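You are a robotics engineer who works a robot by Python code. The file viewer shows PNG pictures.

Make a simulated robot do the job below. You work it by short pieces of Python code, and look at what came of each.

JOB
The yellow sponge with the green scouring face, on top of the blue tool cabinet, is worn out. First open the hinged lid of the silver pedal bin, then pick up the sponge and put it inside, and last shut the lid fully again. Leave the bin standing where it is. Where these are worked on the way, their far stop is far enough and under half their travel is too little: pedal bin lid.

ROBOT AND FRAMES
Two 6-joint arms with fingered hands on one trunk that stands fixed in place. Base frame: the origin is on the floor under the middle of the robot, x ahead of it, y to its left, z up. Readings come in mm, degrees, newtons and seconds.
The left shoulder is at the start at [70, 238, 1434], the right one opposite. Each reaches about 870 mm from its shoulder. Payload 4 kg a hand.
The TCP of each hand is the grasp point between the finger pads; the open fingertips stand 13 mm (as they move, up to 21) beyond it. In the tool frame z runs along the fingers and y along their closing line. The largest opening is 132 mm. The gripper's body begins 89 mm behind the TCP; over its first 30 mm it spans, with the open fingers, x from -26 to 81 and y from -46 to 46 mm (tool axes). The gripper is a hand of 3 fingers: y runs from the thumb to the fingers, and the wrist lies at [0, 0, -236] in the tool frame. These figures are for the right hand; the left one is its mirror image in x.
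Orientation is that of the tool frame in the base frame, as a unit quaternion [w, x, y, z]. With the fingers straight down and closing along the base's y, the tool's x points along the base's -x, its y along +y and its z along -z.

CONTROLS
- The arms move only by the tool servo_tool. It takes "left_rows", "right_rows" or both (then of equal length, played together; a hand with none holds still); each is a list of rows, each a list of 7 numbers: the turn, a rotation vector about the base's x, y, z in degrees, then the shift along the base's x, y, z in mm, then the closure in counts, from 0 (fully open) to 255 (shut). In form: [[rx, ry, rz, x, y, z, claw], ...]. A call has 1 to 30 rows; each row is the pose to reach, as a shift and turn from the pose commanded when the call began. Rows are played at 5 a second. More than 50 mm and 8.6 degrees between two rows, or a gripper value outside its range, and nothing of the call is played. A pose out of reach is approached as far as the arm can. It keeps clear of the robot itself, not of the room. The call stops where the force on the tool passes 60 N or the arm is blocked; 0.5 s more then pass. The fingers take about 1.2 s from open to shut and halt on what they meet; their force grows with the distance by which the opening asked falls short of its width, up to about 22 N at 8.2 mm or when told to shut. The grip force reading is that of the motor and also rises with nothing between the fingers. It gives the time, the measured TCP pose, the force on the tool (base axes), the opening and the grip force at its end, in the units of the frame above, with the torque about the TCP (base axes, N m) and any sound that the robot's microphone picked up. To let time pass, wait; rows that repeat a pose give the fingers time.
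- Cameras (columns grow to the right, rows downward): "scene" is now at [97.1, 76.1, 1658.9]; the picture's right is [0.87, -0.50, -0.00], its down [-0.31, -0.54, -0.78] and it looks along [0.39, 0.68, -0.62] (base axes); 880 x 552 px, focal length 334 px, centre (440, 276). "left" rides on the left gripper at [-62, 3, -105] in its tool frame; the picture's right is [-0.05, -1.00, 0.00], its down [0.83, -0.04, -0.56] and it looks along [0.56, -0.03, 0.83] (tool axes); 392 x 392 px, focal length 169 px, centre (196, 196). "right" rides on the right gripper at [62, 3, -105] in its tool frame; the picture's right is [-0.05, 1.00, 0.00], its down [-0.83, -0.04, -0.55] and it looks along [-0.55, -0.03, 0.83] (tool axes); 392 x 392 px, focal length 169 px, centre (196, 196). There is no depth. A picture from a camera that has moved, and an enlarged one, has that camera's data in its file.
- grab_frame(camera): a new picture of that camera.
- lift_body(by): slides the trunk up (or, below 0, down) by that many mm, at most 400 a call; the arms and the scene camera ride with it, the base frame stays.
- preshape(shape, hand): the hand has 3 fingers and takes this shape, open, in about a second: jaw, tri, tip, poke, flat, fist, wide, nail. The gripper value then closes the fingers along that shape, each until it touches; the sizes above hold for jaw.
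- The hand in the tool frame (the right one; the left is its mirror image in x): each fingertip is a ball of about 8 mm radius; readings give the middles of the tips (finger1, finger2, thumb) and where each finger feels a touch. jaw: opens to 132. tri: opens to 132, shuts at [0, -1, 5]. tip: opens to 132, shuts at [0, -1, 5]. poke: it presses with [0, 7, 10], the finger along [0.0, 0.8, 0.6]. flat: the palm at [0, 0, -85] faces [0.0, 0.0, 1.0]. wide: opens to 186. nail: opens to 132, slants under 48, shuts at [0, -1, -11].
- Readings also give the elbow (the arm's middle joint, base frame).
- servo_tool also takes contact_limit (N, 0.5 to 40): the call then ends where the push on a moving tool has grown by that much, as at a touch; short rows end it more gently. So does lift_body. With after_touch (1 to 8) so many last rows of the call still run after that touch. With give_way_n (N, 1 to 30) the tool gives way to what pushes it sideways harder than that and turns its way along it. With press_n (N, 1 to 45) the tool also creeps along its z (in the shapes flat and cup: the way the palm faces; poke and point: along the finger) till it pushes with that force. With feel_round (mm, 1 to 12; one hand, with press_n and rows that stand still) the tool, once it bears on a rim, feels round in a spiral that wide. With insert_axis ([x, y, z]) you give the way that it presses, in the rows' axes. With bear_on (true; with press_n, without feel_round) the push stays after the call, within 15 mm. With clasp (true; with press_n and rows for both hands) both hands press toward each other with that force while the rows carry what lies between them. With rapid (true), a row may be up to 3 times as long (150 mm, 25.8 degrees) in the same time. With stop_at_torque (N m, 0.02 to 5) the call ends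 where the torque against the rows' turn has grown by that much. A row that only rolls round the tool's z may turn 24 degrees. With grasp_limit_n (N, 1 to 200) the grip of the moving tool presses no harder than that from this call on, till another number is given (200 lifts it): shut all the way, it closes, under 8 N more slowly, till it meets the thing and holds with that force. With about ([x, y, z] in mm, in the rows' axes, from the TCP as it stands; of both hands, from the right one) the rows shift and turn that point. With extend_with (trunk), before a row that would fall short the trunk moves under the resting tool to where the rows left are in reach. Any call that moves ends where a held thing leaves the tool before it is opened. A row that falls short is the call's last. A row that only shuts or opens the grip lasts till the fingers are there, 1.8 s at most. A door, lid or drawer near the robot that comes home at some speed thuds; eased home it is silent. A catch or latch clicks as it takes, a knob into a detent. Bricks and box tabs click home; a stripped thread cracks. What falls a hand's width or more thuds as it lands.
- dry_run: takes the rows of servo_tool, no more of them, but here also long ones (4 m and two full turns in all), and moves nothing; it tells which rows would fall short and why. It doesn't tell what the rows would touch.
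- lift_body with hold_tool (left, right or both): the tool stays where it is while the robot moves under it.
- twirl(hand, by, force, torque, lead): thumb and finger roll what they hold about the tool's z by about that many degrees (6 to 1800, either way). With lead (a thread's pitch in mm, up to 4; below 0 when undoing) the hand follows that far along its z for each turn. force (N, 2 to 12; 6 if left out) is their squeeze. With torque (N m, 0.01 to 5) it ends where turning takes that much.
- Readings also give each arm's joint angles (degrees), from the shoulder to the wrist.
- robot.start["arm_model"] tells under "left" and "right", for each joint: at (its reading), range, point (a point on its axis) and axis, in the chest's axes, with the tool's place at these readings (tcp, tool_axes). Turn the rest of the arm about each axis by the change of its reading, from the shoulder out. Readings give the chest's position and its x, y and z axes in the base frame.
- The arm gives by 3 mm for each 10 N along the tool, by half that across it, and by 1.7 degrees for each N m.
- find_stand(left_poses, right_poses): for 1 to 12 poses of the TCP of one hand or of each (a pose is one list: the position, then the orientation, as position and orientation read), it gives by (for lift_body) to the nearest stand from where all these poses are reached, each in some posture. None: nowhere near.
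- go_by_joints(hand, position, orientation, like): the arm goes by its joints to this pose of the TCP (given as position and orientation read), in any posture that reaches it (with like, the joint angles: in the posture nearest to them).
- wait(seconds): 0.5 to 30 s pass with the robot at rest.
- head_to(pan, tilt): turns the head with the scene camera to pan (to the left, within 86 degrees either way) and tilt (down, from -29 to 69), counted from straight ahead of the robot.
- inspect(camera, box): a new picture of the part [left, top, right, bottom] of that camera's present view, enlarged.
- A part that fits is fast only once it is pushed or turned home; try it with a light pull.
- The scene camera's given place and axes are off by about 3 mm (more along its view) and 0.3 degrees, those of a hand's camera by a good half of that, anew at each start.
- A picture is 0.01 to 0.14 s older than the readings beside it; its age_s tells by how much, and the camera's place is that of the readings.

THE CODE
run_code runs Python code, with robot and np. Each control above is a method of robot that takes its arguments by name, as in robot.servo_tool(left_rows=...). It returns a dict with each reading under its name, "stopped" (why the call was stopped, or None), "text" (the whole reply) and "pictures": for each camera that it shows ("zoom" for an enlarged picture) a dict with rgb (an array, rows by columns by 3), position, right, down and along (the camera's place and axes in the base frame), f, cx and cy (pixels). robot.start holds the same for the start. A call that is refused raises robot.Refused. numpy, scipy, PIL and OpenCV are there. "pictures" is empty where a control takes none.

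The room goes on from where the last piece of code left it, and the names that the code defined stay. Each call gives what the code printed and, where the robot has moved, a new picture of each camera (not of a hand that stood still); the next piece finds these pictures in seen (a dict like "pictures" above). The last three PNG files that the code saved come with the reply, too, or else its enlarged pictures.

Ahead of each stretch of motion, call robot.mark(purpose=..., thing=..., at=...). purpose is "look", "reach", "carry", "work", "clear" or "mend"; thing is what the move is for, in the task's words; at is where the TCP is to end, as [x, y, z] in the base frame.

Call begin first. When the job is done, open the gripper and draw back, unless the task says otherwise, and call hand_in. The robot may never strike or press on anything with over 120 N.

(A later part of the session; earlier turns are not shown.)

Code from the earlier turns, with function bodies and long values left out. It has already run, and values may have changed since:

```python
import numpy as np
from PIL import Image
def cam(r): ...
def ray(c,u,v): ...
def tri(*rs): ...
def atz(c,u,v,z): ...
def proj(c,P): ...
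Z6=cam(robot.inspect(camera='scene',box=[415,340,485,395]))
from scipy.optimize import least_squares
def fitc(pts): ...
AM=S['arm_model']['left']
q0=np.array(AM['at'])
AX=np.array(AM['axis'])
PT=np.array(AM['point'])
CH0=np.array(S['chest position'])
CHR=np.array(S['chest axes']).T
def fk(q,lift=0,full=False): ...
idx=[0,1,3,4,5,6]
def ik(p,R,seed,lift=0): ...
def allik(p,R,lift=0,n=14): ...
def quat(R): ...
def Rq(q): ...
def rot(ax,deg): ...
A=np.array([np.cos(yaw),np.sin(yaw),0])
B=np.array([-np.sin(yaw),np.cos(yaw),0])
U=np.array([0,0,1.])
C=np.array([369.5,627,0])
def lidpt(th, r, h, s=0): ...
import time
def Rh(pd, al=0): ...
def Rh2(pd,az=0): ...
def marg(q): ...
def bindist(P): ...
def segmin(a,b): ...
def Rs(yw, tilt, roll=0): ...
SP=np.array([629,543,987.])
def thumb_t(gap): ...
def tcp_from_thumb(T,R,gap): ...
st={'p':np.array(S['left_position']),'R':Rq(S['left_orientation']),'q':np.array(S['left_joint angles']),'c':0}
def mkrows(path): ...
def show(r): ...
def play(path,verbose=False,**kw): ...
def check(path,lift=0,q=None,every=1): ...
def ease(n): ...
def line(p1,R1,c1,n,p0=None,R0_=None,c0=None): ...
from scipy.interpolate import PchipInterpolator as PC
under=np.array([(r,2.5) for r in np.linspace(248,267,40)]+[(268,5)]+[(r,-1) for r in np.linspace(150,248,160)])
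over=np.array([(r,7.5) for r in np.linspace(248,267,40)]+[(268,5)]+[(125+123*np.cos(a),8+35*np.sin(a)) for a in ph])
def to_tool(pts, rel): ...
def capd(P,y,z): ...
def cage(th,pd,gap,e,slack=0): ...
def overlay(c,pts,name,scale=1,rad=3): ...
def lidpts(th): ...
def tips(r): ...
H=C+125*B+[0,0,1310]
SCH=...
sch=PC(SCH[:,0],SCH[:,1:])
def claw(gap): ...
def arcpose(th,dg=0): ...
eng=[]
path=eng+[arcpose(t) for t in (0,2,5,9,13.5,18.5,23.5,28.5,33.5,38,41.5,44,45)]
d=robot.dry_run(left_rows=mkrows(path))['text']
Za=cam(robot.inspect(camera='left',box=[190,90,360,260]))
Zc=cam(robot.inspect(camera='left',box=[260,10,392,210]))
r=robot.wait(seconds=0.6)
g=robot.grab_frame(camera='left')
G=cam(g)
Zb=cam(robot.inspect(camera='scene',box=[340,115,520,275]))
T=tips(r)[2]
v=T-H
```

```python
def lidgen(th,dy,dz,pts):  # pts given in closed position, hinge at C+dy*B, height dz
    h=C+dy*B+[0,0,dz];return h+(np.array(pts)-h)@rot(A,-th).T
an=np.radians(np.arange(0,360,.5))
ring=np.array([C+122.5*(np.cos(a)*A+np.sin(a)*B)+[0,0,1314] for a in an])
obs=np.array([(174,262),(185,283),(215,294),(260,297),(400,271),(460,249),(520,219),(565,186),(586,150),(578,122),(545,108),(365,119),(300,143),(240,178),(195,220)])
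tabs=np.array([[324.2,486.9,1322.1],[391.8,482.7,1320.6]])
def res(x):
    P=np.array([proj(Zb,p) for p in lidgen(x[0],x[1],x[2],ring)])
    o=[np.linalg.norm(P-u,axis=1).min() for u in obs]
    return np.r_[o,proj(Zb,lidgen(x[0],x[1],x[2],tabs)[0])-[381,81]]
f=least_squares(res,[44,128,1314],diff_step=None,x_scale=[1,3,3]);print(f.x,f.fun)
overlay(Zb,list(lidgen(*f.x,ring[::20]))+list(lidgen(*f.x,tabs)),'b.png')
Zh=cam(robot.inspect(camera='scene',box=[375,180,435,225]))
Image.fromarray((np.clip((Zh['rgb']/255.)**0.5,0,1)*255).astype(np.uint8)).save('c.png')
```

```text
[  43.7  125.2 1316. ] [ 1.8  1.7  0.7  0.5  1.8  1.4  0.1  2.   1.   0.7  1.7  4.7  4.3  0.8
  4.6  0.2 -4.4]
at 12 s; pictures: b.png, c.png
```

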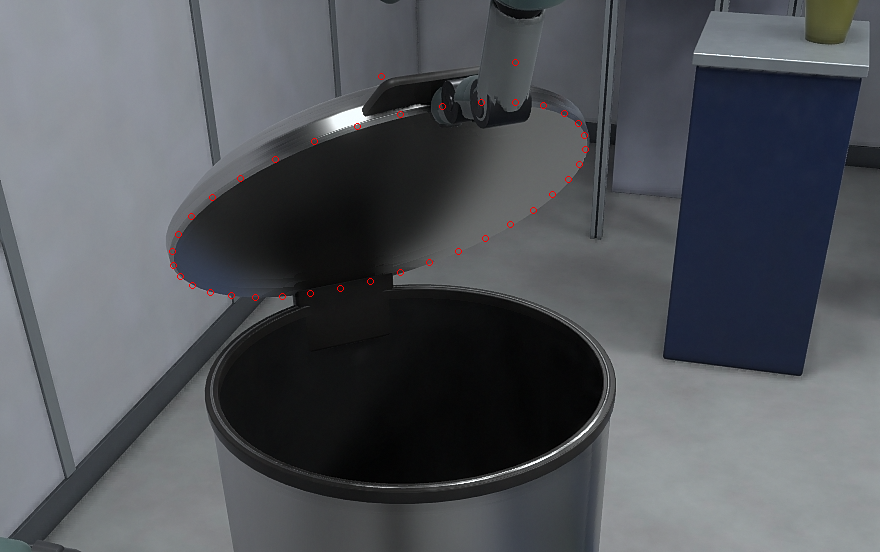

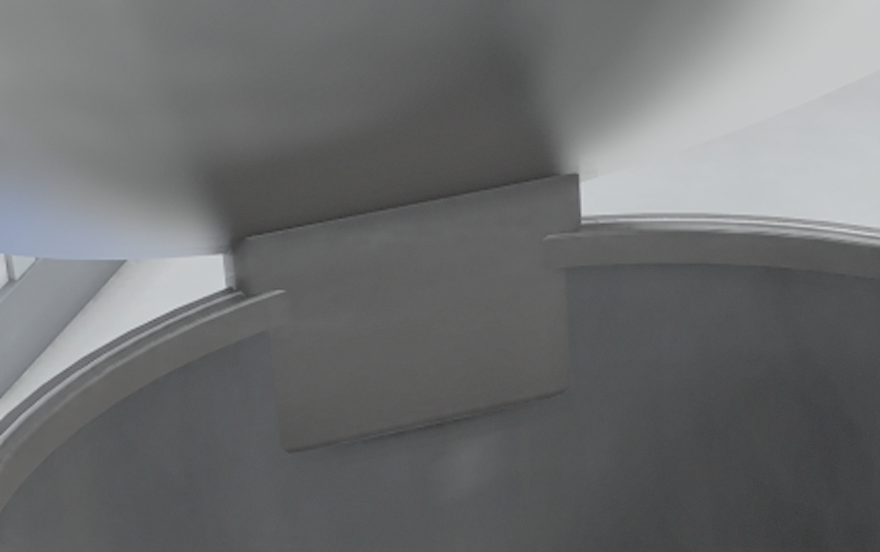

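```python
def thumb_t(gap): return np.array([-0.4,-(gap/2+9.3),5.0])
def fingd(P,y,z,sgn,gap):
    # ball at (y,z), link slanting back and outward
    sl=np.radians(np.interp(gap,[0,42,132],[55,45,5]))
    a=np.array([y,z]);d=np.array([sgn*np.sin(sl),-np.cos(sl)])
    t=np.clip((P-a)@d,0,45)
    return np.linalg.norm(P-a-t[:,None]*d,axis=1).min()-8.3
def cage(th,pd,gap,e,slack=0):
    rel=th-pd;Pu=to_tool(under,rel);Po=to_tool(over,rel)
    y=next(y for y in np.arange(-160,60,.2) if fingd(Pu,y,e,-1,gap)<=slack)
    fy=y+gap+17.5
    R=Rh2(pd);T=lidpt(th,268,5)+R@np.array([0,y,e])
    c,s=np.cos(np.radians(rel)),np.sin(np.radians(rel))
    return tcp_from_thumb(T,R,gap),R,dict(rel=rel,thumb_depth=-y*s+e*c,fing_depth=-fy*s+e*c,fclear=fingd(Po,fy,e,1,gap),thumb=T)
H=C+125*B+[0,0,1311]
SCH=np.array([(44,42,42,12.5),(52,46,34,15),(60,50,28,17),(75,57,24,19),(85,58,22,20),(90,58,22,20),(95,56,22,20),(100,54,24,20),(105,51,30,20),(110,47,40,20)],float)
sch=PC(SCH[:,0],SCH[:,1:])
q=st['q']
for th,pd,gap,e in SCH:
    p,R,i=cage(th,pd,gap,e);q,er=ik(p,R,q)
    print(th,p,q[idx],'m',round(marg(q),1),round(er,1),{k:np.round(v,1).tolist() for k,v in i.items()})
print(st['p'])
path=[arcpose(t) for t in (46,49.5,54,59,64,68,71,72)]
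check(path)
d=robot.dry_run(left_rows=mkrows(path))['text'];print(d)
if 'every row is in reach' in d:
    robot.mark(purpose='work',thing='pedal bin lid',at=[float(x) for x in path[-1][0]])
    r=play(path,grasp_limit_n=10);print(r.get('left_touch'))
```

```text
44.0 [ 365.5  581.2 1509.9] [ 14.7 132.4 112.3 -92.9  98.2 -81.5] m 14.6 0.0 {'rel': 2.0, 'thumb_depth': 12.9, 'fing_depth': 10.8, 'fclear': 28.9, 'thumb': [364.6, 564.7, 1484.1]}
52.0 [ 367.5  606.1 1525.9] [ 14.8 131.3 104.1 -91.1  98.  -89.3] m 15.7 0.0 {'rel': 6.0, 'thumb_depth': 16.5, 'fing_depth': 11.1, 'fclear': 19.8, 'thumb': [366.6, 590.7, 1504.1]}
60.0 [ 369.7  634.6 1540.2] [ 13.1 131.   94.5 -88.7  97.1 -97.3] m 16.0 0.0 {'rel': 10.0, 'thumb_depth': 19.8, 'fing_depth': 11.9, 'fclear': 13.7, 'thumb': [368.9, 620.0, 1521.4]}
75.0 [ 374.5  695.  1559.5] [   4.8  132.1   72.6  -81.7   94.3 -113.6] m 14.9 0.0 {'rel': 18.0, 'thumb_depth': 24.6, 'fing_depth': 11.8, 'fclear': 9.7, 'thumb': [373.7, 679.9, 1543.7]}
85.0 [ 377.7  736.3 1562.6] [  -1.9  132.1   60.   -79.2   91.6 -122.3] m 14.9 0.0 {'rel': 27.0, 'thumb_depth': 29.7, 'fing_depth': 11.8, 'fclear': 6.9, 'thumb': [377.0, 721.7, 1547.6]}
90.0 [ 379.3  757.  1561.6] [  -5.8  132.1   53.6  -77.7   89.9 -126.5] m 14.9 0.0 {'rel': 32.0, 'thumb_depth': 32.4, 'fing_depth': 11.5, 'fclear': 6.1, 'thumb': [378.6, 742.5, 1546.6]}
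95.0 [ 380.9  776.6 1557.2] [  -7.5  131.1   51.5  -79.3   87.4 -127.8] m 15.9 0.0 {'rel': 39.0, 'thumb_depth': 37.2, 'fing_depth': 12.3, 'fclear': 3.8, 'thumb': [380.2, 762.6, 1541.7]}
100.0 [ 382.4  795.7 1550.2] [  -8.8  129.8   50.   -81.2   84.6 -128.6] m 17.2 0.0 {'rel': 46.0, 'thumb_depth': 43.5, 'fing_depth': 13.7, 'fclear': 1.6, 'thumb': [381.7, 781.4, 1533.7]}
105.0 [ 383.8  813.7 1539.6] [  -8.4  127.6   51.5  -85.6   81.5 -127.2] m 19.4 0.0 {'rel': 54.0, 'thumb_depth': 53.7, 'fing_depth': 15.2, 'fclear': -0.2, 'thumb': [383.0, 798.0, 1520.4]}
110.0 [ 384.9  827.8 1522. ] [  -5.2  123.7   57.2  -94.3   79.1 -122.7] m 23.3 0.0 {'rel': 63.0, 'thumb_depth': 72.0, 'fing_depth': 20.8, 'fclear': -5.8, 'thumb': [383.9, 809.8, 1498.4]}
[ 365.5  582.7 1509.7]
0 [ 366.   587.2 1514.1] c 178 J [ 14.9 132.  110.4 -92.5  98.2 -83.4] m 15.0 e 0.0 step 0.0 0.0 fore 371
1 [ 366.8  597.9 1521. ] c 185 J [ 14.9 131.5 106.8 -91.7  98.2 -86.8] m 15.5 e 0.0 step 12.8 1.7 fore 377
2 [ 368.   612.8 1529.6] c 193 J [ 14.5 131.1 101.9 -90.6  97.9 -91.2] m 15.9 e 0.0 step 17.2 2.3 fore 384
3 [ 369.4  630.8 1538.4] c 200 J [ 13.4 131.   95.8 -89.   97.2 -96.3] m 16.0 e 0.0 step 20.0 2.5 fore 389
4 [ 370.9  650.2 1546.8] c 204 J [  11.5  131.2   88.9  -86.9   96.4 -101.7] m 15.8 e 0.0 step 21.2 2.6 fore 394
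5 [ 372.2  666.3 1552.4] c 206 J [   9.3  131.6   82.8  -84.8   95.7 -106.3] m 15.4 e 0.0 step 17.1 2.2 fore 395
6 [ 373.2  678.6 1555.9] c 207 J [   7.4  131.8   78.2  -83.2   95.1 -109.6] m 15.2 e 0.0 step 12.8 1.4 fore 395
7 [ 373.5  682.7 1557. ] c 207 J [   6.7  131.9   76.7  -82.8   94.9 -110.7] m 15.1 e 0.0 step 4.3 0.4 fore 394
every row is in reach
left fingertips at the last pose, as now bent (base frame): [[385.0, 709.0, 1570.0], [362.0, 710.0, 1569.0], [370.0, 658.0, 1536.0]]
stop: None | t 14.0 | p [371.7, 680.1, 1557.2] q [0.01, 0.037, 0.956, 0.292] F [0.5, -0.5, -0.1] T [-0.03, 0.03, -0.01] gap 22.4 grip 0.0
  tips [[-12.0, 14.3, 3.3], [12.0, 14.0, 2.9], [-0.2, -13.5, 0.4]] J [8.7, 131.4, 0.0, 78.3, -83.6, 96.1, -110.2] chest [3.2, 0.6, 1432.9]
  err [-1.8 -2.6  0.2] [0.2 0.1 0.1]
[None, None, [-1.5, -9.5, 8.0]]
at 14 s; pictures: scene, left
```

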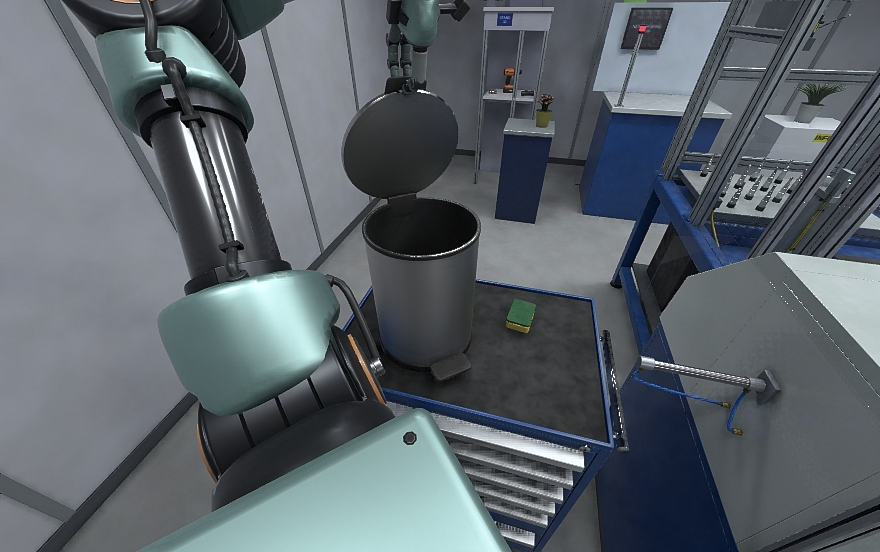

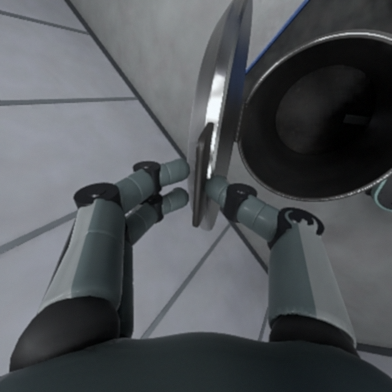

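```python
g=robot.grab_frame(camera='left');print(g['text']);print(g.keys())
Za=cam(robot.inspect(camera='left',box=[130,110,270,250]))
Zb=cam(robot.inspect(camera='scene',box=[320,55,500,275]))
overlay(Za,lidpts(73)+tips(st['r']),'a.png',2)
overlay(Zb,list(lidgen(73,125.2,1316,ring[::20]))+list(lidgen(73,125.2,1316,tabs))+tips(st['r']),'b.png')
```

```text
taken
dict_keys(['stopped', 'text', 'taken', 'pictures'])
at 14 s; pictures: a.png, b.png
```

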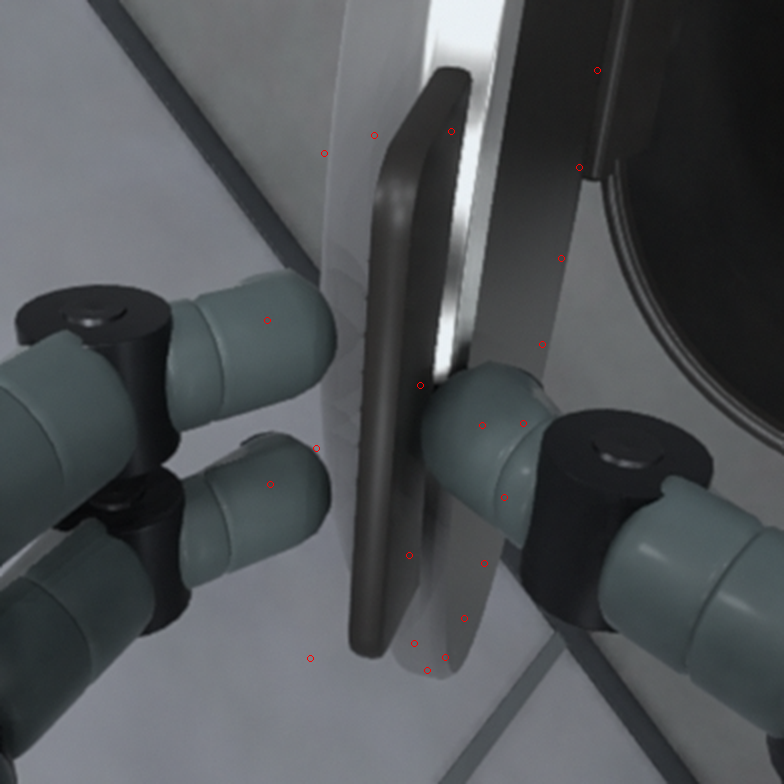

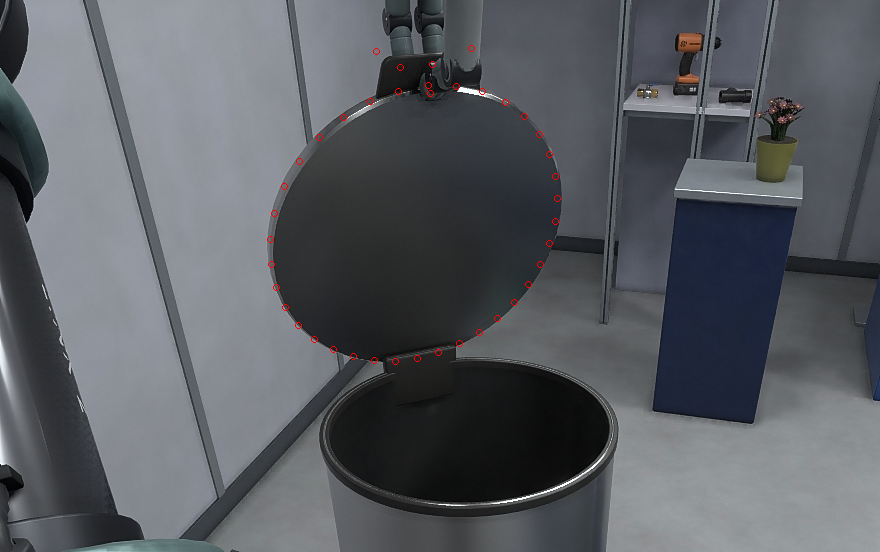

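```python
ths=[74,77,80,83,86,89,92,94]
path=[arcpose(t)[:2]+(197,) for t in ths]
check(path)
robot.mark(purpose='work',thing='pedal bin lid',at=[float(x) for x in path[-1][0]])
r=play(path,contact_limit=2,verbose=True)
```

```text
0 [ 374.1  690.9 1558.7] c 197 J [   5.5  132.    73.9  -82.    94.5 -112.7] m 15.0 e 0.0 step 0.0 0.0 fore 393
1 [ 375.1  703.3 1560.8] c 197 J [   3.6  132.1   70.1  -81.2   93.8 -115.4] m 14.9 e 0.0 step 12.6 0.5 fore 391
2 [ 376.1  715.7 1562. ] c 197 J [   1.6  132.1   66.2  -80.5   93.  -118.1] m 14.9 e 0.0 step 12.5 0.4 fore 387
3 [ 377.   728.  1562.5] c 197 J [  -0.5  132.2   62.4  -79.7   92.2 -120.7] m 14.8 e 0.0 step 12.4 0.2 fore 383
4 [ 378.   740.4 1562.5] c 197 J [  -2.7  132.1   58.7  -78.9   91.2 -123.1] m 14.9 e 0.0 step 12.4 0.1 fore 379
5 [ 379.   752.9 1561.9] c 197 J [  -5.   132.1   54.9  -78.1   90.2 -125.6] m 14.9 e 0.0 step 12.5 0.0 fore 374
6 [ 380.   765.  1560.3] c 197 J [  -6.9  131.8   52.1  -77.8   89.  -127.4] m 15.2 e 0.0 step 12.3 0.5 fore 368
7 [ 380.6  772.8 1558.4] c 197 J [  -7.2  131.3   51.7  -78.9   87.9 -127.7] m 15.7 e 0.0 step 8.1 1.0 fore 365
clock: 18.3
left_position: [378.0, 772.0, 1557.9]
left_orientation: [0.012, 0.035, 0.957, 0.288]
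left_force: [1.5, -0.4, -0.1]
left_torque: [0.01, -0.01, 0.0]
left_finger_gap: 31.0
left_grip_force: 0.1
left_shape: jaw
left_fingertips: [[-11.5, 23.5, 5.3], [11.5, 22.8, 5.6], [-0.2, -24.6, 3.5]]
left_joint angles: [-4.6, 130.7, 0.0, 54.0, -80.6, 88.9, -126.6]
left_elbow: [115.5, 478.8, 1641.1]
right_position: [657.0, -237.6, 1159.8]
right_orientation: [-0.001, 0.0, 1.0, -0.001]
right_force: [0.4, -0.4, -0.8]
right_torque: [0.0, 0.02, 0.03]
right_finger_gap: 131.5
right_grip_force: 0.1
right_shape: jaw
right_fingertips: [[12.8, 73.4, 4.7], [-12.8, 74.9, 4.8], [-0.4, -74.8, 3.8]]
right_joint angles: [57.6, 0.0, 0.0, 58.1, 0.0, -115.7, -90.0]
right_elbow: [356.5, -237.1, 1285.5]
left joints allow a turn about the tool's z of: [40.0, -300.0]
trunk travel left (down, up): [-880.0, 60.0]
chest position: [3.4, 1.0, 1433.0]
chest axes: [[1.0, 0.0, -0.0027], [0.0, 1.0, -0.0013], [0.0027, 0.0013, 1.0]]
head pan, tilt: [60.1, 38.3]
  err [-2.6 -0.8 -0.5] [-0.  -0.2  0.3]
at 18 s; pictures: scene, left
```

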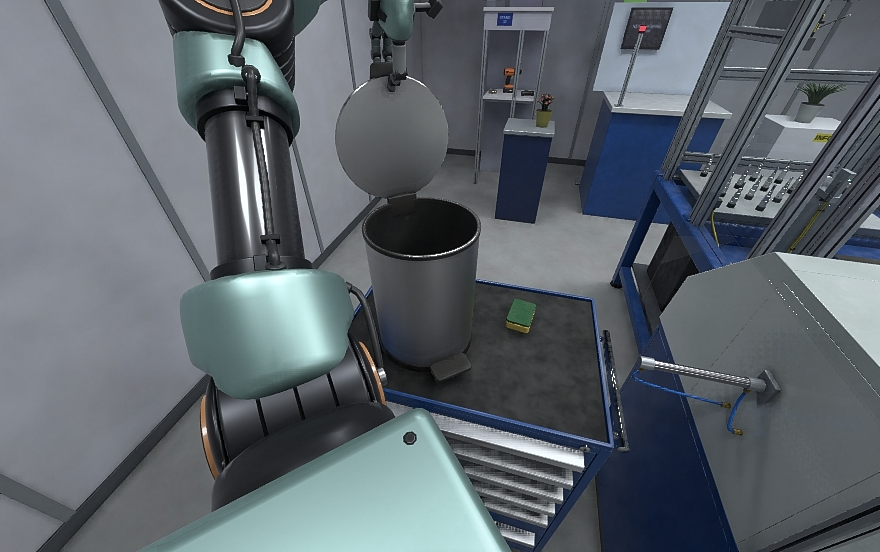

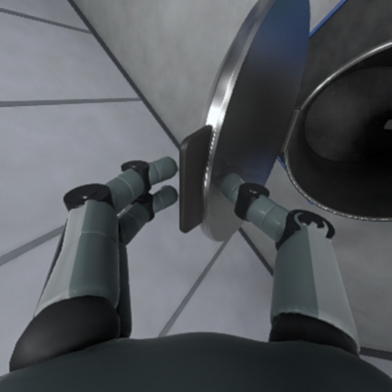

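```python
Za=cam(robot.inspect(camera='left',box=[130,110,270,250]))
Zb=cam(robot.inspect(camera='scene',box=[320,45,500,275]))
overlay(Za,lidpts(94)+tips(st['r']),'a.png',2)
overlay(Zb,list(lidgen(94,125.2,1316,ring[::20]))+list(lidgen(94,125.2,1316,tabs))+tips(st['r'])+list(ring[::20]-[0,0,2]),'b.png')
Zc=cam(robot.inspect(camera='scene',box=[415,340,485,395]))
Image.fromarray(np.abs(Zc['rgb'].astype(int)-Z6['rgb'].astype(int)).clip(0,63).astype(np.uint8)*4).save('c.png')
```

```text
at 18 s; pictures: a.png, b.png, c.png
```

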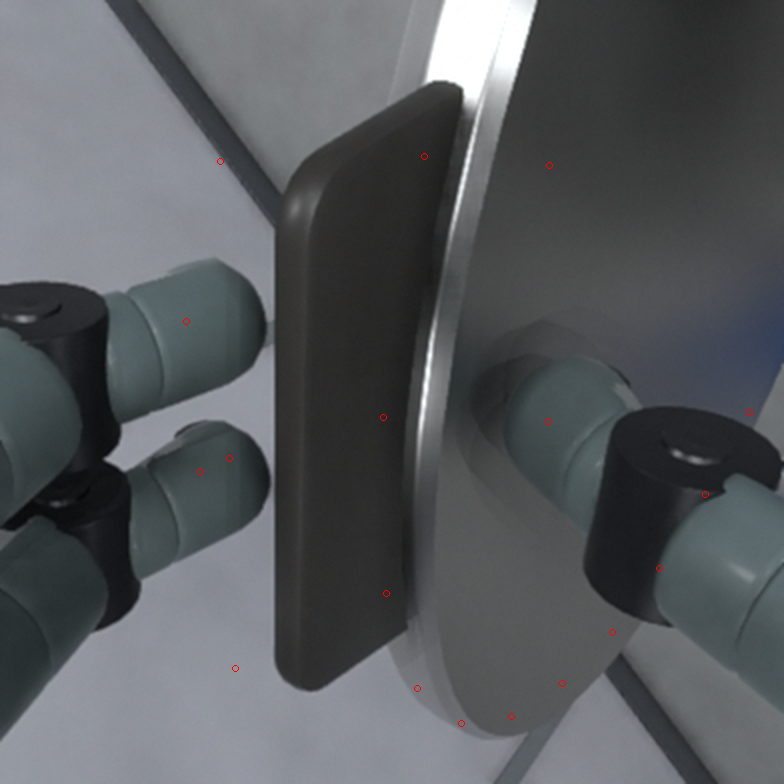

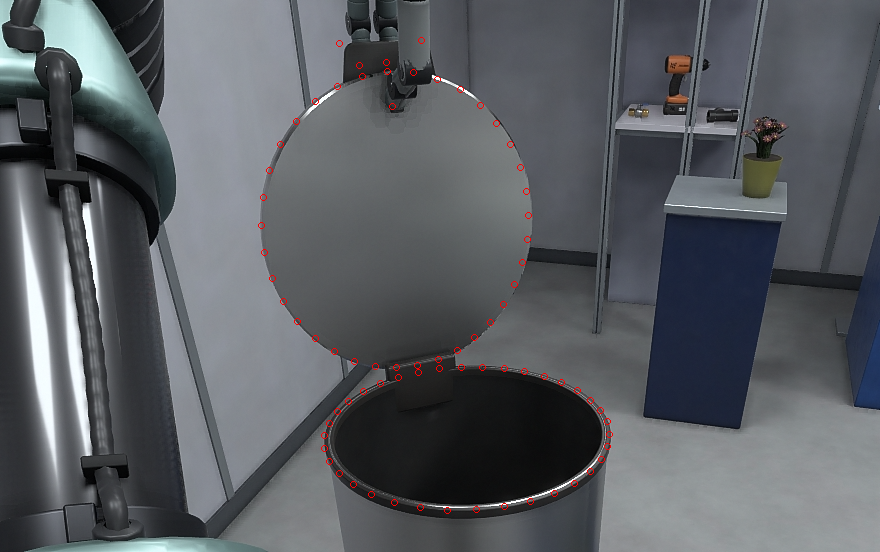

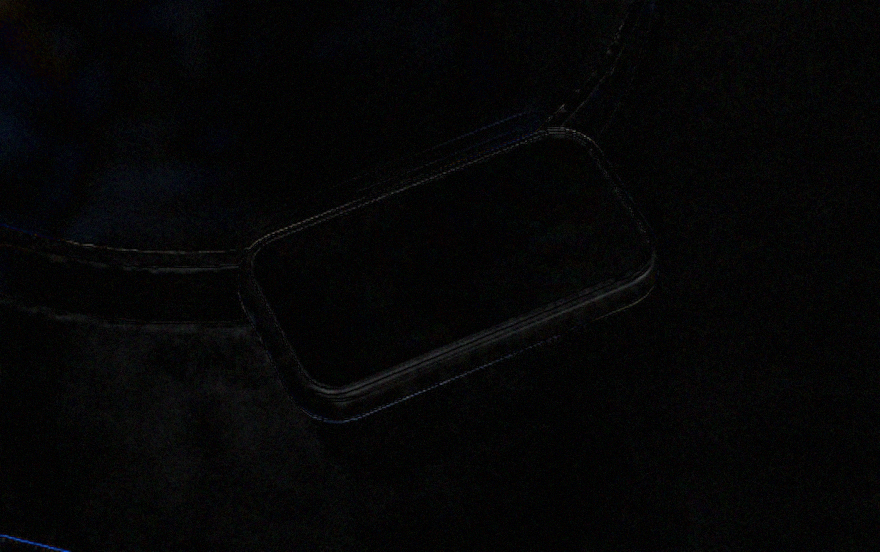

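```python
q=st['q']
for th,pd,gap,e in [(94,56.4,31,19),(97,56,31,20),(100,56,31,21),(103,55,33,21),(106,54,36,21),(109,52,42,21),(112,50,50,21),(115,48,60,21)]:
    p,R,i=cage(th,pd,gap,e);q,er=ik(p,R,q)
    print(th,p,q[idx],'m',round(marg(q),1),round(er,1),{k:np.round(v,1).tolist() for k,v in i.items()})
print(st['p'],tips(st['r']))
```

```text
94 [ 380.9  776.5 1562. ] [  -8.6  131.8   49.4  -77.8   87.7 -129.1] m 15.2 0.0 {'rel': 37.6, 'thumb_depth': 34.9, 'fing_depth': 5.4, 'fclear': 13.4, 'thumb': [379.9, 758.6, 1544.1]}
97 [ 381.8  788.1 1557.6] [ -10.5  131.4   46.8  -77.4   86.4 -130.7] m 15.6 0.0 {'rel': 41, 'thumb_depth': 38.8, 'fing_depth': 7.0, 'fclear': 11.5, 'thumb': [380.8, 770.4, 1539.6]}
100 [ 382.7  799.3 1552.3] [ -13.   131.    43.5  -76.2   85.2 -132.7] m 16.0 0.0 {'rel': 44, 'thumb_depth': 42.9, 'fing_depth': 9.2, 'fclear': 8.7, 'thumb': [381.7, 781.6, 1534.3]}
103 [ 383.5  810.4 1547.1] [ -14.2  130.3   42.2  -76.7   83.6 -133.3] m 16.7 0.0 {'rel': 48, 'thumb_depth': 47.2, 'fing_depth': 9.7, 'fclear': 7.7, 'thumb': [382.5, 792.2, 1528.2]}
106 [ 384.4  821.1 1541. ] [ -15.3  129.5   41.3  -77.3   81.8 -133.8] m 17.5 0.0 {'rel': 52, 'thumb_depth': 52.3, 'fing_depth': 10.2, 'fclear': 6.8, 'thumb': [383.3, 802.0, 1520.9]}
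109 [ 385.2  831.1 1532.9] [ -14.2  128.    43.7  -80.6   79.6 -132. ] m 19.0 0.0 {'rel': 57, 'thumb_depth': 60.4, 'fing_depth': 10.5, 'fclear': 5.1, 'thumb': [383.9, 810.3, 1510.3]}
112 [ 385.8  839.5 1522.5] [ -12.5  126.1   47.   -85.    77.7 -129.4] m 20.9 0.0 {'rel': 62, 'thumb_depth': 71.5, 'fing_depth': 11.9, 'fclear': 1.9, 'thumb': [384.4, 816.5, 1496.7]}
115 [ 386.3  845.2 1508.6] [  -9.7  123.5   51.7  -90.8   76.3 -125.8] m 23.5 0.0 {'rel': 67, 'thumb_depth': 87.4, 'fing_depth': 16.0, 'fclear': -4.1, 'thumb': [384.6, 819.3, 1478.6]}
[ 380.6  772.8 1558.4] [array([ 391.1,  793.6, 1566.5]), array([ 368.1,  794.9, 1565.8]), array([ 376.9,  753.5, 1541.4])]
at 18 s; pictures: none, as the robot has not moved
```

```python
SCH2=np.array([(94,56.4,31,19),(97,56,31,20),(100,56,31,21),(103,55,33,21),(106,54,36,21),(109,52,42,21)],float)
def pose2(th):
    pd,gap,e=PC(SCH2[:,0],SCH2[:,1:])(th);p,R,i=cage(th,pd,gap,e);return (p,R,197-(gap-31)*255/132)
path=[pose2(t) for t in (95,97,99,101,103,105,107)]
d=robot.dry_run(left_rows=mkrows(path))['text'];print(d)
if 'every row is in reach' in d:
    robot.mark(purpose='work',thing='pedal bin lid',at=[float(x) for x in path[-1][0]])
    r=play(path,contact_limit=1.5,verbose=True)
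```

```text
every row is in reach
left fingertips at the last pose, as now bent (base frame): [[396.0, 844.0, 1549.0], [372.0, 845.0, 1549.0], [381.0, 805.0, 1521.0]]
clock: 19.6
left_position: [379.2, 781.6, 1561.1]
left_orientation: [0.012, 0.035, 0.957, 0.288]
left_force: [-0.5, -1.2, -0.1]
left_torque: [-0.04, 0.01, 0.0]
left_finger_gap: 30.6
left_grip_force: 0.0
left_shape: jaw
left_fingertips: [[-11.5, 23.5, 5.3], [11.5, 22.8, 5.6], [-0.2, -23.9, 4.3]]
left_touch: [-, -, [-0.6, -18.3, 8.7]]
left_joint angles: [-7.2, 131.2, 0.0, 49.7, -78.8, 88.1, -129.3]
left_elbow: [126.9, 477.5, 1639.0]
right_position: [657.0, -237.4, 1159.8]
right_orientation: [-0.001, 0.0, 1.0, -0.001]
right_force: [0.7, -0.4, 0.3]
right_torque: [0.02, -0.02, 0.01]
right_finger_gap: 131.5
right_grip_force: 0.1
right_shape: jaw
right_fingertips: [[12.8, 73.4, 4.7], [-12.8, 74.9, 4.8], [-0.4, -74.8, 3.8]]
right_joint angles: [57.6, -0.1, 0.0, 58.1, -0.1, -115.7, -90.0]
right_elbow: [356.2, -236.8, 1287.2]
left joints allow a turn about the tool's z of: [40.0, -300.0]
trunk travel left (down, up): [-880.0, 60.0]
chest position: [3.3, 0.5, 1433.0]
chest axes: [[1.0, 0.0, -0.0027], [0.0, 1.0, -0.001], [0.0027, 0.001, 1.0]]
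head pan, tilt: [60.1, 38.3]
stopped in row 3 (left hand): the force on the tool changed by as much as was asked; the commanded pose now lies on the row's line, as far along as the tool got
  err [ -5.4 -43.   22.6] [-3.   0.1  0.3]
at 20 s; pictures: scene, left
```

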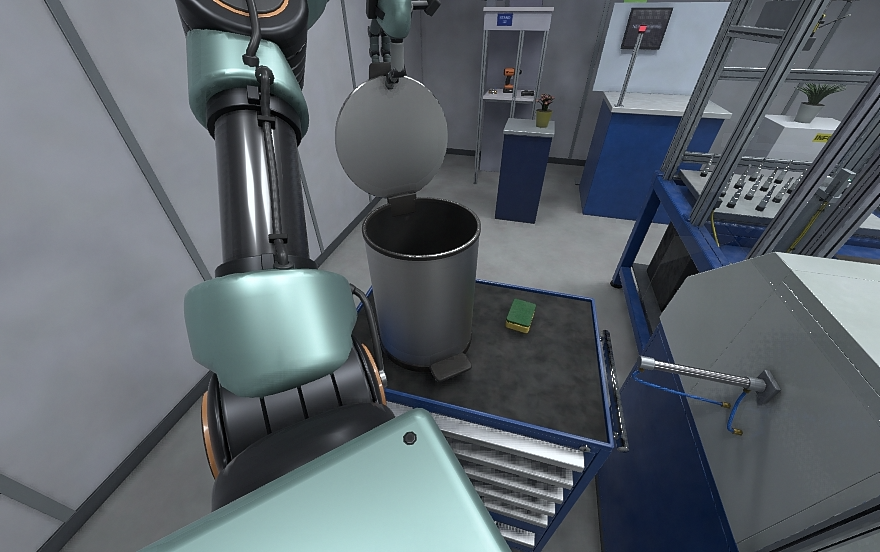

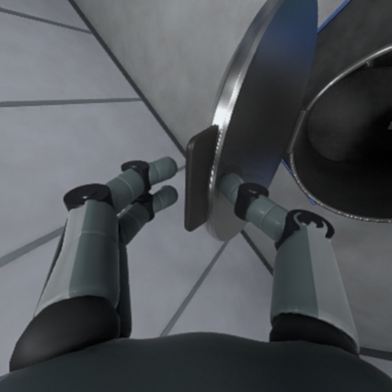

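```python
r=robot.wait(seconds=1.5);st['r']=r
print(r['left_mean force'],r.get('left_touch'),r['left_position'],r['left_fingertips'])
Zb2=cam(robot.inspect(camera='scene',box=[320,45,500,275]))
Image.fromarray(np.abs(Zb2['rgb'].astype(int)-Zb['rgb'].astype(int)).clip(0,63).astype(np.uint8)*4).save('c.png')
overlay(Zb2,list(lidgen(95,125.2,1316,ring[::20]))+list(lidgen(95,125.2,1316,tabs))+tips(st['r'])+list(ring[::20]-[0,0,2]),'b.png')
Za=cam(robot.inspect(camera='left',box=[130,110,270,250]))
overlay(Za,lidpts(95)+tips(st['r']),'a.png',2)
print(Zb['position'],Zb2['position'])
```

```text
[0.03, -1.23, 0.31] [None, None, [-0.2, -18.0, 8.9]] [379.4, 781.3, 1560.7] [[-11.5, 23.5, 5.3], [11.5, 22.8, 5.6], [-0.2, -23.9, 4.3]]
[  97.5   76.8 1658.8] [  97.5   76.  1658.9]
at 21 s; pictures: scene, c.png, b.png, a.png
```

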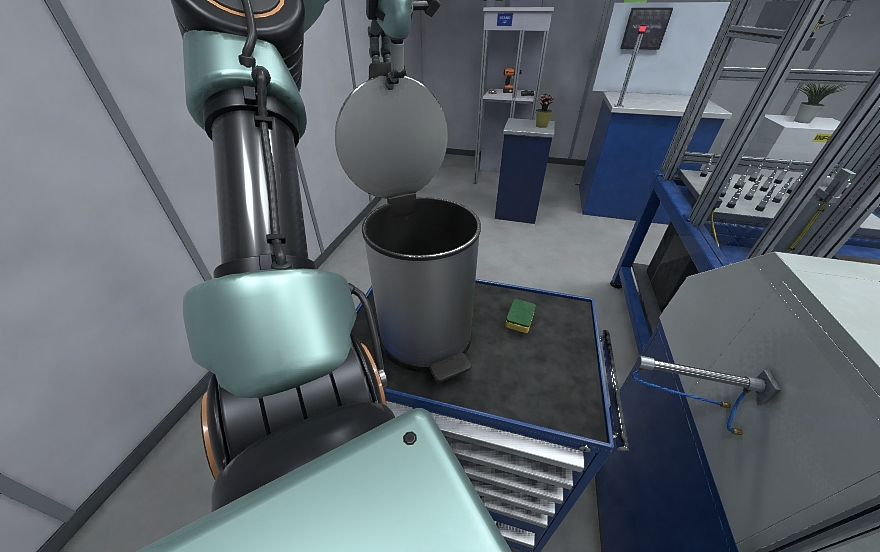

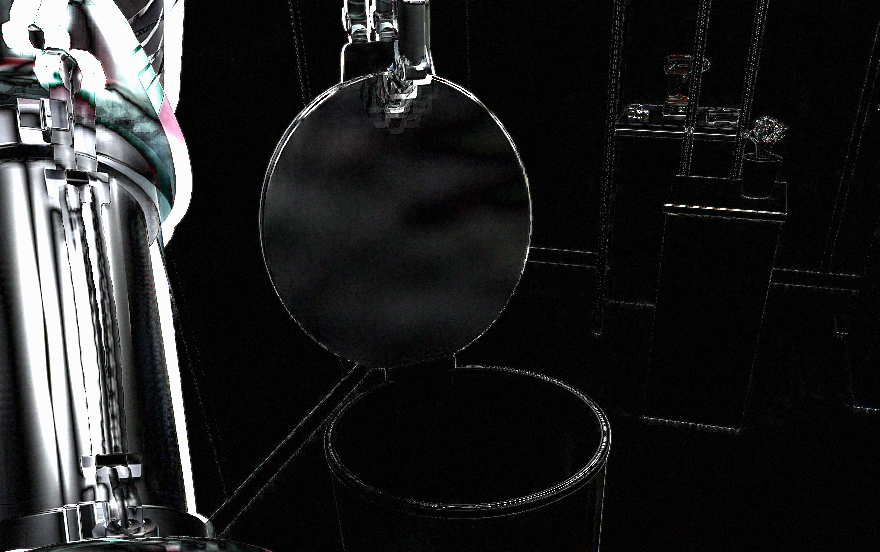

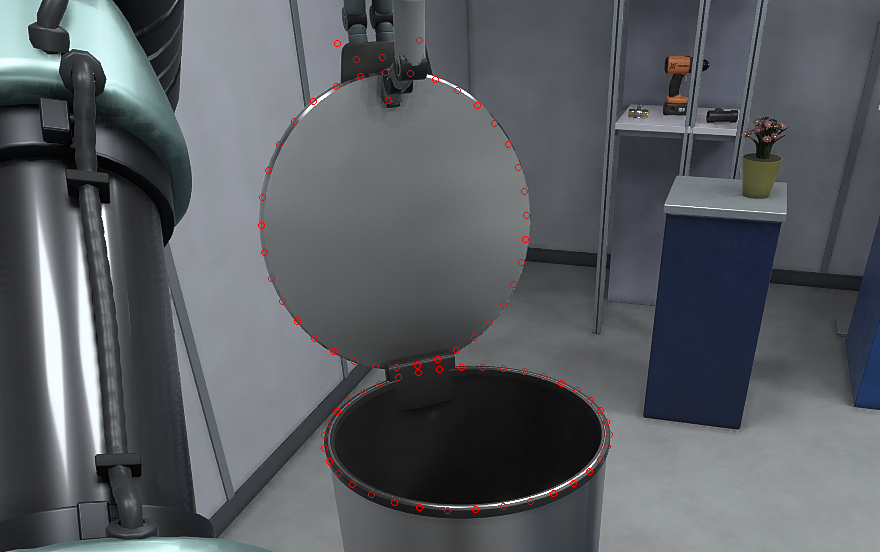

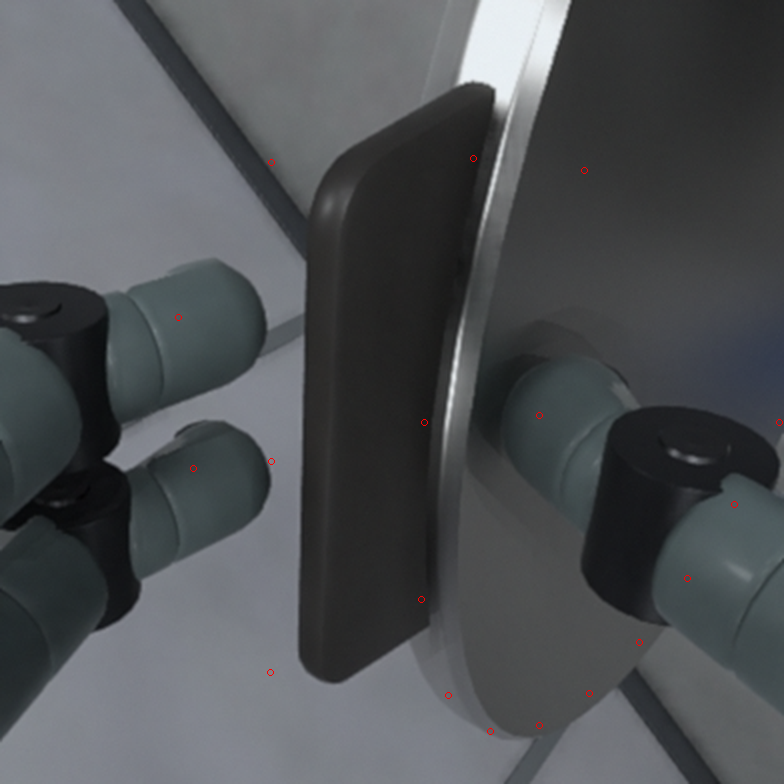

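```python
TH=94
def liddist(P,th=None):
    th=TH if th is None else th
    v=(np.array(P)-H)@rot(A,-th)   # into closed-lid frame
    r_=-v@B;s=v@A;h=v[2]
    dr=max(np.hypot(r_-125,s)-123,0);dh=max(-1-h,h-43,0)
    d1=np.hypot(dr,dh)
    d2=np.linalg.norm([max(abs(s)-36,0),max(r_-268,240-r_,0),max(2-h,h-8,0)])
    return min(d1,d2)
def walld(P):
    d=np.hypot(P[0]-C[0],P[1]-C[1]);dr=max(d-123,112-d,0);dz=max(P[2]-1312,0);return np.hypot(dr,dz)
def spheres(q,lift=0,gap=132):
    p,R,P=fk(q,lift,True);o=[]
    for t in np.linspace(0,1,5): o.append(('up',P[1]+(P[3]-P[1])*t,50))
    o.append(('elbow',P[3],75))
    for t in np.linspace(.3,1.15,4): o.append(('fore1',P[3]+(P[4]-P[3])*t,52))
    for t in np.linspace(.2,.65,5): o.append(('fore2',P[4]+(P[5]-P[4])*t,36))
    o.append(('fore3',P[4]+(P[5]-P[4])*.75,48));o.append(('wrist',P[5],68))
    for z in (-190,-150,-110): o.append(('hand',p+R@[0,0,z],48))
    o.append(('cam',p+R@[-65,0,-105],25))
    for sg in (-1,1):
        o.append(('fing',p+R@[0,sg*(gap/2+9),5],20));o.append(('fing',p+R@[0,sg*70,-38],24))
    return o
def clear(q,lift=0,gap=132):
    o=[(min(walld(c),liddist(c),c[2]-971 if n!='fing' else 999)-r_,n) for n,c,r_ in spheres(q,lift,gap)]
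    m=min(o);return round(m[0]),m[1]
def jpath(qa,qb,n=12,show=True,gap=132):
    pa,pb=fk(qa)[0],fk(qb)[0];u=(pb-pa)/np.linalg.norm(pb-pa);mx=0;mc=(999,'');L=0;pp=pa
    for t in np.linspace(0,1,n+1):
        q=qa+(qb-qa)*t;p,R,P=fk(q,0,True);s=np.clip((p-pa)@u,0,np.linalg.norm(pb-pa));dev=np.linalg.norm(p-pa-s*u);c=clear(q,0,gap)
        mx=max(mx,dev);mc=min(mc,c);L+=np.linalg.norm(p-pp);pp=p
        if show: print(round(t,2),p,'z',R[:,2]*10,'wrist',P[5],'elbow',P[3],round(dev),c)
    return round(mx),mc,round(L)
def Rs2(yw,tilt,roll=0): return Rs(yw,tilt,roll)@rot(U,180)
for yw,tilt in ((37,30),(42,30),(42,35),(45,35)):
    q,e=ik(SP,Rs2(yw,tilt),[27,25,0,64,0,-65,-50]);print(yw,tilt,q,round(e,1),clear(q,0,100))
Rg=Rs2(42,32)
for nm,pa,Ra in (('a',[385,600,1580],Rh2(58)),('b',[420,560,1560],Rh2(58,15)),('c',[500,560,1540],Rh2(50,45)),('d',[560,540,1540],Rh2(40,65))):
    qa,e=ik(np.array(pa),Ra,st['q'])
    for pb in ([590,500,1100],[590,480,1200],[590,460,1300]):
        qb,e2=ik(np.array(pb),Rg,[27,25,0,80,0,-80,-50])
        print(nm,qa[idx],round(e,1),pb,qb[idx],round(e2,1),jpath(qa,qb,24,False))
```

```text
37 30 [ 28.3  28.3   0.   62.3  11.8 -66.1 -63.4] 0.0 (24, 'fore1')
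42 30 [ 29.4  27.    0.   61.4   8.  -67.4 -58. ] 0.0 (31, 'fore1')
42 35 [ 25.6  26.7   0.   65.5   4.5 -63.8 -54.8] 0.0 (38, 'fore1')
45 35 [ 26.5  25.8   0.   64.7   2.  -64.8 -51.6] 0.0 (40, 'cam')
a [   5.4  143.    81.9  -69.4   95.1 -104.3] 0.0 [590, 500, 1100] [ 22.1  32.1  92.5  11.3 -89.8 -51.2] 0.0 (224, (-40, 'fore1'), 894)
a [   5.4  143.    81.9  -69.4   95.1 -104.3] 0.0 [590, 480, 1200] [  31.8   32.    99.2   11.4 -105.4  -53.3] 0.0 (226, (-35, 'fore1'), 893)
a [   5.4  143.    81.9  -69.4   95.1 -104.3] 0.0 [590, 460, 1300] [  42.9   30.5  101.8   10.3 -115.   -56.9] 14.8 (227, (-14, 'fore1'), 897)
b [   6.6  144.6   89.5  -65.4   85.7 -110.5] 0.0 [590, 500, 1100] [ 22.1  32.1  92.5  11.3 -89.8 -51.2] 0.0 (216, (-39, 'fore1'), 895)
b [   6.6  144.6   89.5  -65.4   85.7 -110.5] 0.0 [590, 480, 1200] [  31.8   32.    99.2   11.4 -105.4  -53.3] 0.0 (210, (-31, 'fore1'), 896)
b [   6.6  144.6   89.5  -65.4   85.7 -110.5] 0.0 [590, 460, 1300] [  42.9   30.5  101.8   10.3 -115.   -56.9] 14.8 (216, (-11, 'fore1'), 903)
c [   6.5  138.    92.9  -70.3   65.5 -132.3] 0.0 [590, 500, 1100] [ 22.1  32.1  92.5  11.3 -89.8 -51.2] 0.0 (177, (-37, 'fore1'), 829)
c [   6.5  138.    92.9  -70.3   65.5 -132.3] 0.0 [590, 480, 1200] [  31.8   32.    99.2   11.4 -105.4  -53.3] 0.0 (164, (-32, 'fore1'), 836)
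c [   6.5  138.    92.9  -70.3   65.5 -132.3] 0.0 [590, 460, 1300] [  42.9   30.5  101.8   10.3 -115.   -56.9] 14.8 (176, (-10, 'fore1'), 850)
d [   5.9  133.    94.3  -71.2   48.2 -147.5] 0.0 [590, 500, 1100] [ 22.1  32.1  92.5  11.3 -89.8 -51.2] 0.0 (176, (-36, 'fore2'), 781)
d [   5.9  133.    94.3  -71.2   48.2 -147.5] 0.0 [590, 480, 1200] [  31.8   32.    99.2   11.4 -105.4  -53.3] 0.0 (165, (-32, 'fore1'), 789)
d [   5.9  133.    94.3  -71.2   48.2 -147.5] 0.0 [590, 460, 1300] [  42.9   30.5  101.8   10.3 -115.   -56.9] 14.8 (163, (-11, 'fore1'), 806)
at 21 s; pictures: none, as the robot has not moved
```

```python
def rodr(a,t):
    K=np.array([[0,-a[2],a[1]],[a[2],0,-a[0]],[-a[1],a[0],0]]);return np.eye(3)+np.sin(t)*K+(1-np.cos(t))*K@K
AXn=[a/np.linalg.norm(a) if np.linalg.norm(a)>0 else a for a in AX]
TA=np.array(AM['tool_axes']).T;TC=np.array(AM['tcp'])
def fk(q,lift=0,full=False):
    R=np.eye(3);t=np.zeros(3);P=[]
    for i in range(7):
        P.append(R@PT[i]+t)
        if i==2: continue
        Ri=rodr(AXn[i],np.radians(q[i]-q0[i]));t=R@(PT[i]-Ri@PT[i])+t;R=R@Ri
    o=CH0+[0,0,lift];p=CHR@(R@TC+t)+o;Rt=CHR@R@TA
    if full: return p,Rt,np.array(P)@CHR.T+o
    return p,Rt
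RL=rot(A,-94)
def clear(q,lift=0,gap=132):
    S_=spheres(q,lift,gap);Pc=np.array([c for n,c,r_ in S_]);rad=np.array([r_ for n,c,r_ in S_])
    v=(Pc-H)@RL;r_=-v@B;s=v@A;h=v[:,2]
    d1=np.hypot(np.maximum(np.hypot(r_-125,s)-123,0),np.maximum(np.maximum(-1-h,h-43),0))
    d2=np.sqrt(np.maximum(abs(s)-36,0)**2+np.maximum(np.maximum(r_-268,240-r_),0)**2+np.maximum(np.maximum(2-h,h-8),0)**2)
    d=np.hypot(Pc[:,0]-C[0],Pc[:,1]-C[1]);d3=np.hypot(np.maximum(np.maximum(d-123,112-d),0),np.maximum(Pc[:,2]-1312,0))
    o=np.minimum(np.minimum(d1,d2),d3)-rad;k=o.argmin();return round(float(o[k]),1),S_[k][0]
t0=time.time()
qG,e=ik(SP,Rs2(42,33),[27,25,0,64,0,-65,-50]);print(qG)
res_=[]
for nm,pa,Ra in (('a',[420,640,1620],Rh2(50,20)),('b',[460,600,1600],Rh2(45,35)),('c',[520,600,1600],Rh2(35,50)),('d',[560,580,1590],Rh2(25,60))):
    qa,e=ik(np.array(pa),Ra,st['q']);print(nm,qa[idx],round(e,1))
    for pb,tl in (([620,480,1300],55),([630,480,1350],65),([640,490,1400],70),([650,500,1450],75),([660,470,1300],55),([680,490,1350],60),([690,500,1400],65)):
        qb,e2=ik(np.array(pb),Rs2(35,tl),[40,25,0,80,0,-80,-50])
        print('   ',pb,tl,qb[idx],round(e2,1),jpath(qa,qb,24,False))
print(time.time()-t0)
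```

```text
[ 27.1  26.8   0.   64.    6.  -65.3 -56.1]
a [   6.8  141.3   76.7  -73.3   83.6 -126.4] 0.0
    [620, 480, 1300] 55 [ 31.1  33.  109.9   3.6 -93.8 -58. ] 0.0 (172, (-20.2, 'fore1'), 684)
    [630, 480, 1350] 65 [ 32.6  31.5 112.2  -2.7 -88.8 -59.4] 0.0 (161, (-16.4, 'fore1'), 625)
    [640, 490, 1400] 70 [ 37.9  31.7 110.5  -3.9 -87.  -61.9] 0.0 (154, (-9.6, 'fore1'), 604)
    [650, 500, 1450] 75 [ 43.4  31.5 107.9  -5.2 -84.4 -64.7] 0.0 (147, (-5.7, 'fore1'), 584)
    [660, 470, 1300] 55 [ 37.2  25.  101.3  -3.6 -90.5 -63. ] 0.0 (161, (-30.9, 'fore1'), 690)
    [680, 490, 1350] 60 [ 43.2  25.8  97.3  -4.4 -87.2 -65.4] 0.0 (156, (-24.5, 'fore1'), 669)
    [690, 500, 1400] 65 [ 48.   25.9  95.6  -5.9 -85.  -67.6] 0.0 (153, (-18.2, 'fore1'), 646)
b [  11.3  139.2   88.8  -75.4   72.7 -128.7] 0.0
    [620, 480, 1300] 55 [ 31.1  33.  109.9   3.6 -93.8 -58. ] 0.0 (171, (-14.2, 'fore1'), 702)
    [630, 480, 1350] 65 [ 32.6  31.5 112.2  -2.7 -88.8 -59.4] 0.0 (167, (-10.1, 'fore1'), 643)
    [640, 490, 1400] 70 [ 37.9  31.7 110.5  -3.9 -87.  -61.9] 0.0 (165, (-3.9, 'fore1'), 626)
    [650, 500, 1450] 75 [ 43.4  31.5 107.9  -5.2 -84.4 -64.7] 0.0 (163, (-1.4, 'fore1'), 610)
    [660, 470, 1300] 55 [ 37.2  25.  101.3  -3.6 -90.5 -63. ] 0.0 (157, (-24.4, 'fore1'), 712)
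    [680, 490, 1350] 60 [ 43.2  25.8  97.3  -4.4 -87.2 -65.4] 0.0 (157, (-18.2, 'fore1'), 697)
    [690, 500, 1400] 65 [ 48.   25.9  95.6  -5.9 -85.  -67.6] 0.0 (158, (-12.4, 'fore1'), 678)
c [  11.   133.8   90.8  -81.3   56.8 -136.3] 0.0
    [620, 480, 1300] 55 [ 31.1  33.  109.9   3.6 -93.8 -58. ] 0.0 (135, (-15.1, 'fore1'), 656)
    [630, 480, 1350] 65 [ 32.6  31.5 112.2  -2.7 -88.8 -59.4] 0.0 (137, (-10.6, 'fore1'), 596)
    [640, 490, 1400] 70 [ 37.9  31.7 110.5  -3.9 -87.  -61.9] 0.0 (137, (-4.5, 'fore1'), 579)
    [650, 500, 1450] 75 [ 43.4  31.5 107.9  -5.2 -84.4 -64.7] 0.0 (138, (-1.2, 'fore1'), 564)
    [660, 470, 1300] 55 [ 37.2  25.  101.3  -3.6 -90.5 -63. ] 0.0 (119, (-24.7, 'fore1'), 666)
    [680, 490, 1350] 60 [ 43.2  25.8  97.3  -4.4 -87.2 -65.4] 0.0 (118, (-18.8, 'fore1'), 652)
    [690, 500, 1400] 65 [ 48.   25.9  95.6  -5.9 -85.  -67.6] 0.0 (122, (-13.2, 'fore1'), 634)
d [  12.6  126.3   97.2  -94.3   45.2 -133.5] 0.0
    [620, 480, 1300] 55 [ 31.1  33.  109.9   3.6 -93.8 -58. ] 0.0 (124, (-12.9, 'fore1'), 669)
    [630, 480, 1350] 65 [ 32.6  31.5 112.2  -2.7 -88.8 -59.4] 0.0 (130, (-7.8, 'fore1'), 611)
    [640, 490, 1400] 70 [ 37.9  31.7 110.5  -3.9 -87.  -61.9] 0.0 (133, (-2.7, 'fore1'), 597)
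    [650, 500, 1450] 75 [ 43.4  31.5 107.9  -5.2 -84.4 -64.7] 0.0 (138, (-0.4, 'fore1'), 583)
    [660, 470, 1300] 55 [ 37.2  25.  101.3  -3.6 -90.5 -63. ] 0.0 (108, (-22.5, 'fore1'), 677)
    [680, 490, 1350] 60 [ 43.2  25.8  97.3  -4.4 -87.2 -65.4] 0.0 (110, (-16.3, 'fore1'), 664)
    [690, 500, 1400] 65 [ 48.   25.9  95.6  -5.9 -85.  -67.6] 0.0 (120, (-10.8, 'fore1'), 649)
1.2520966529846191
at 21 s; pictures: none, as the robot has not moved
```

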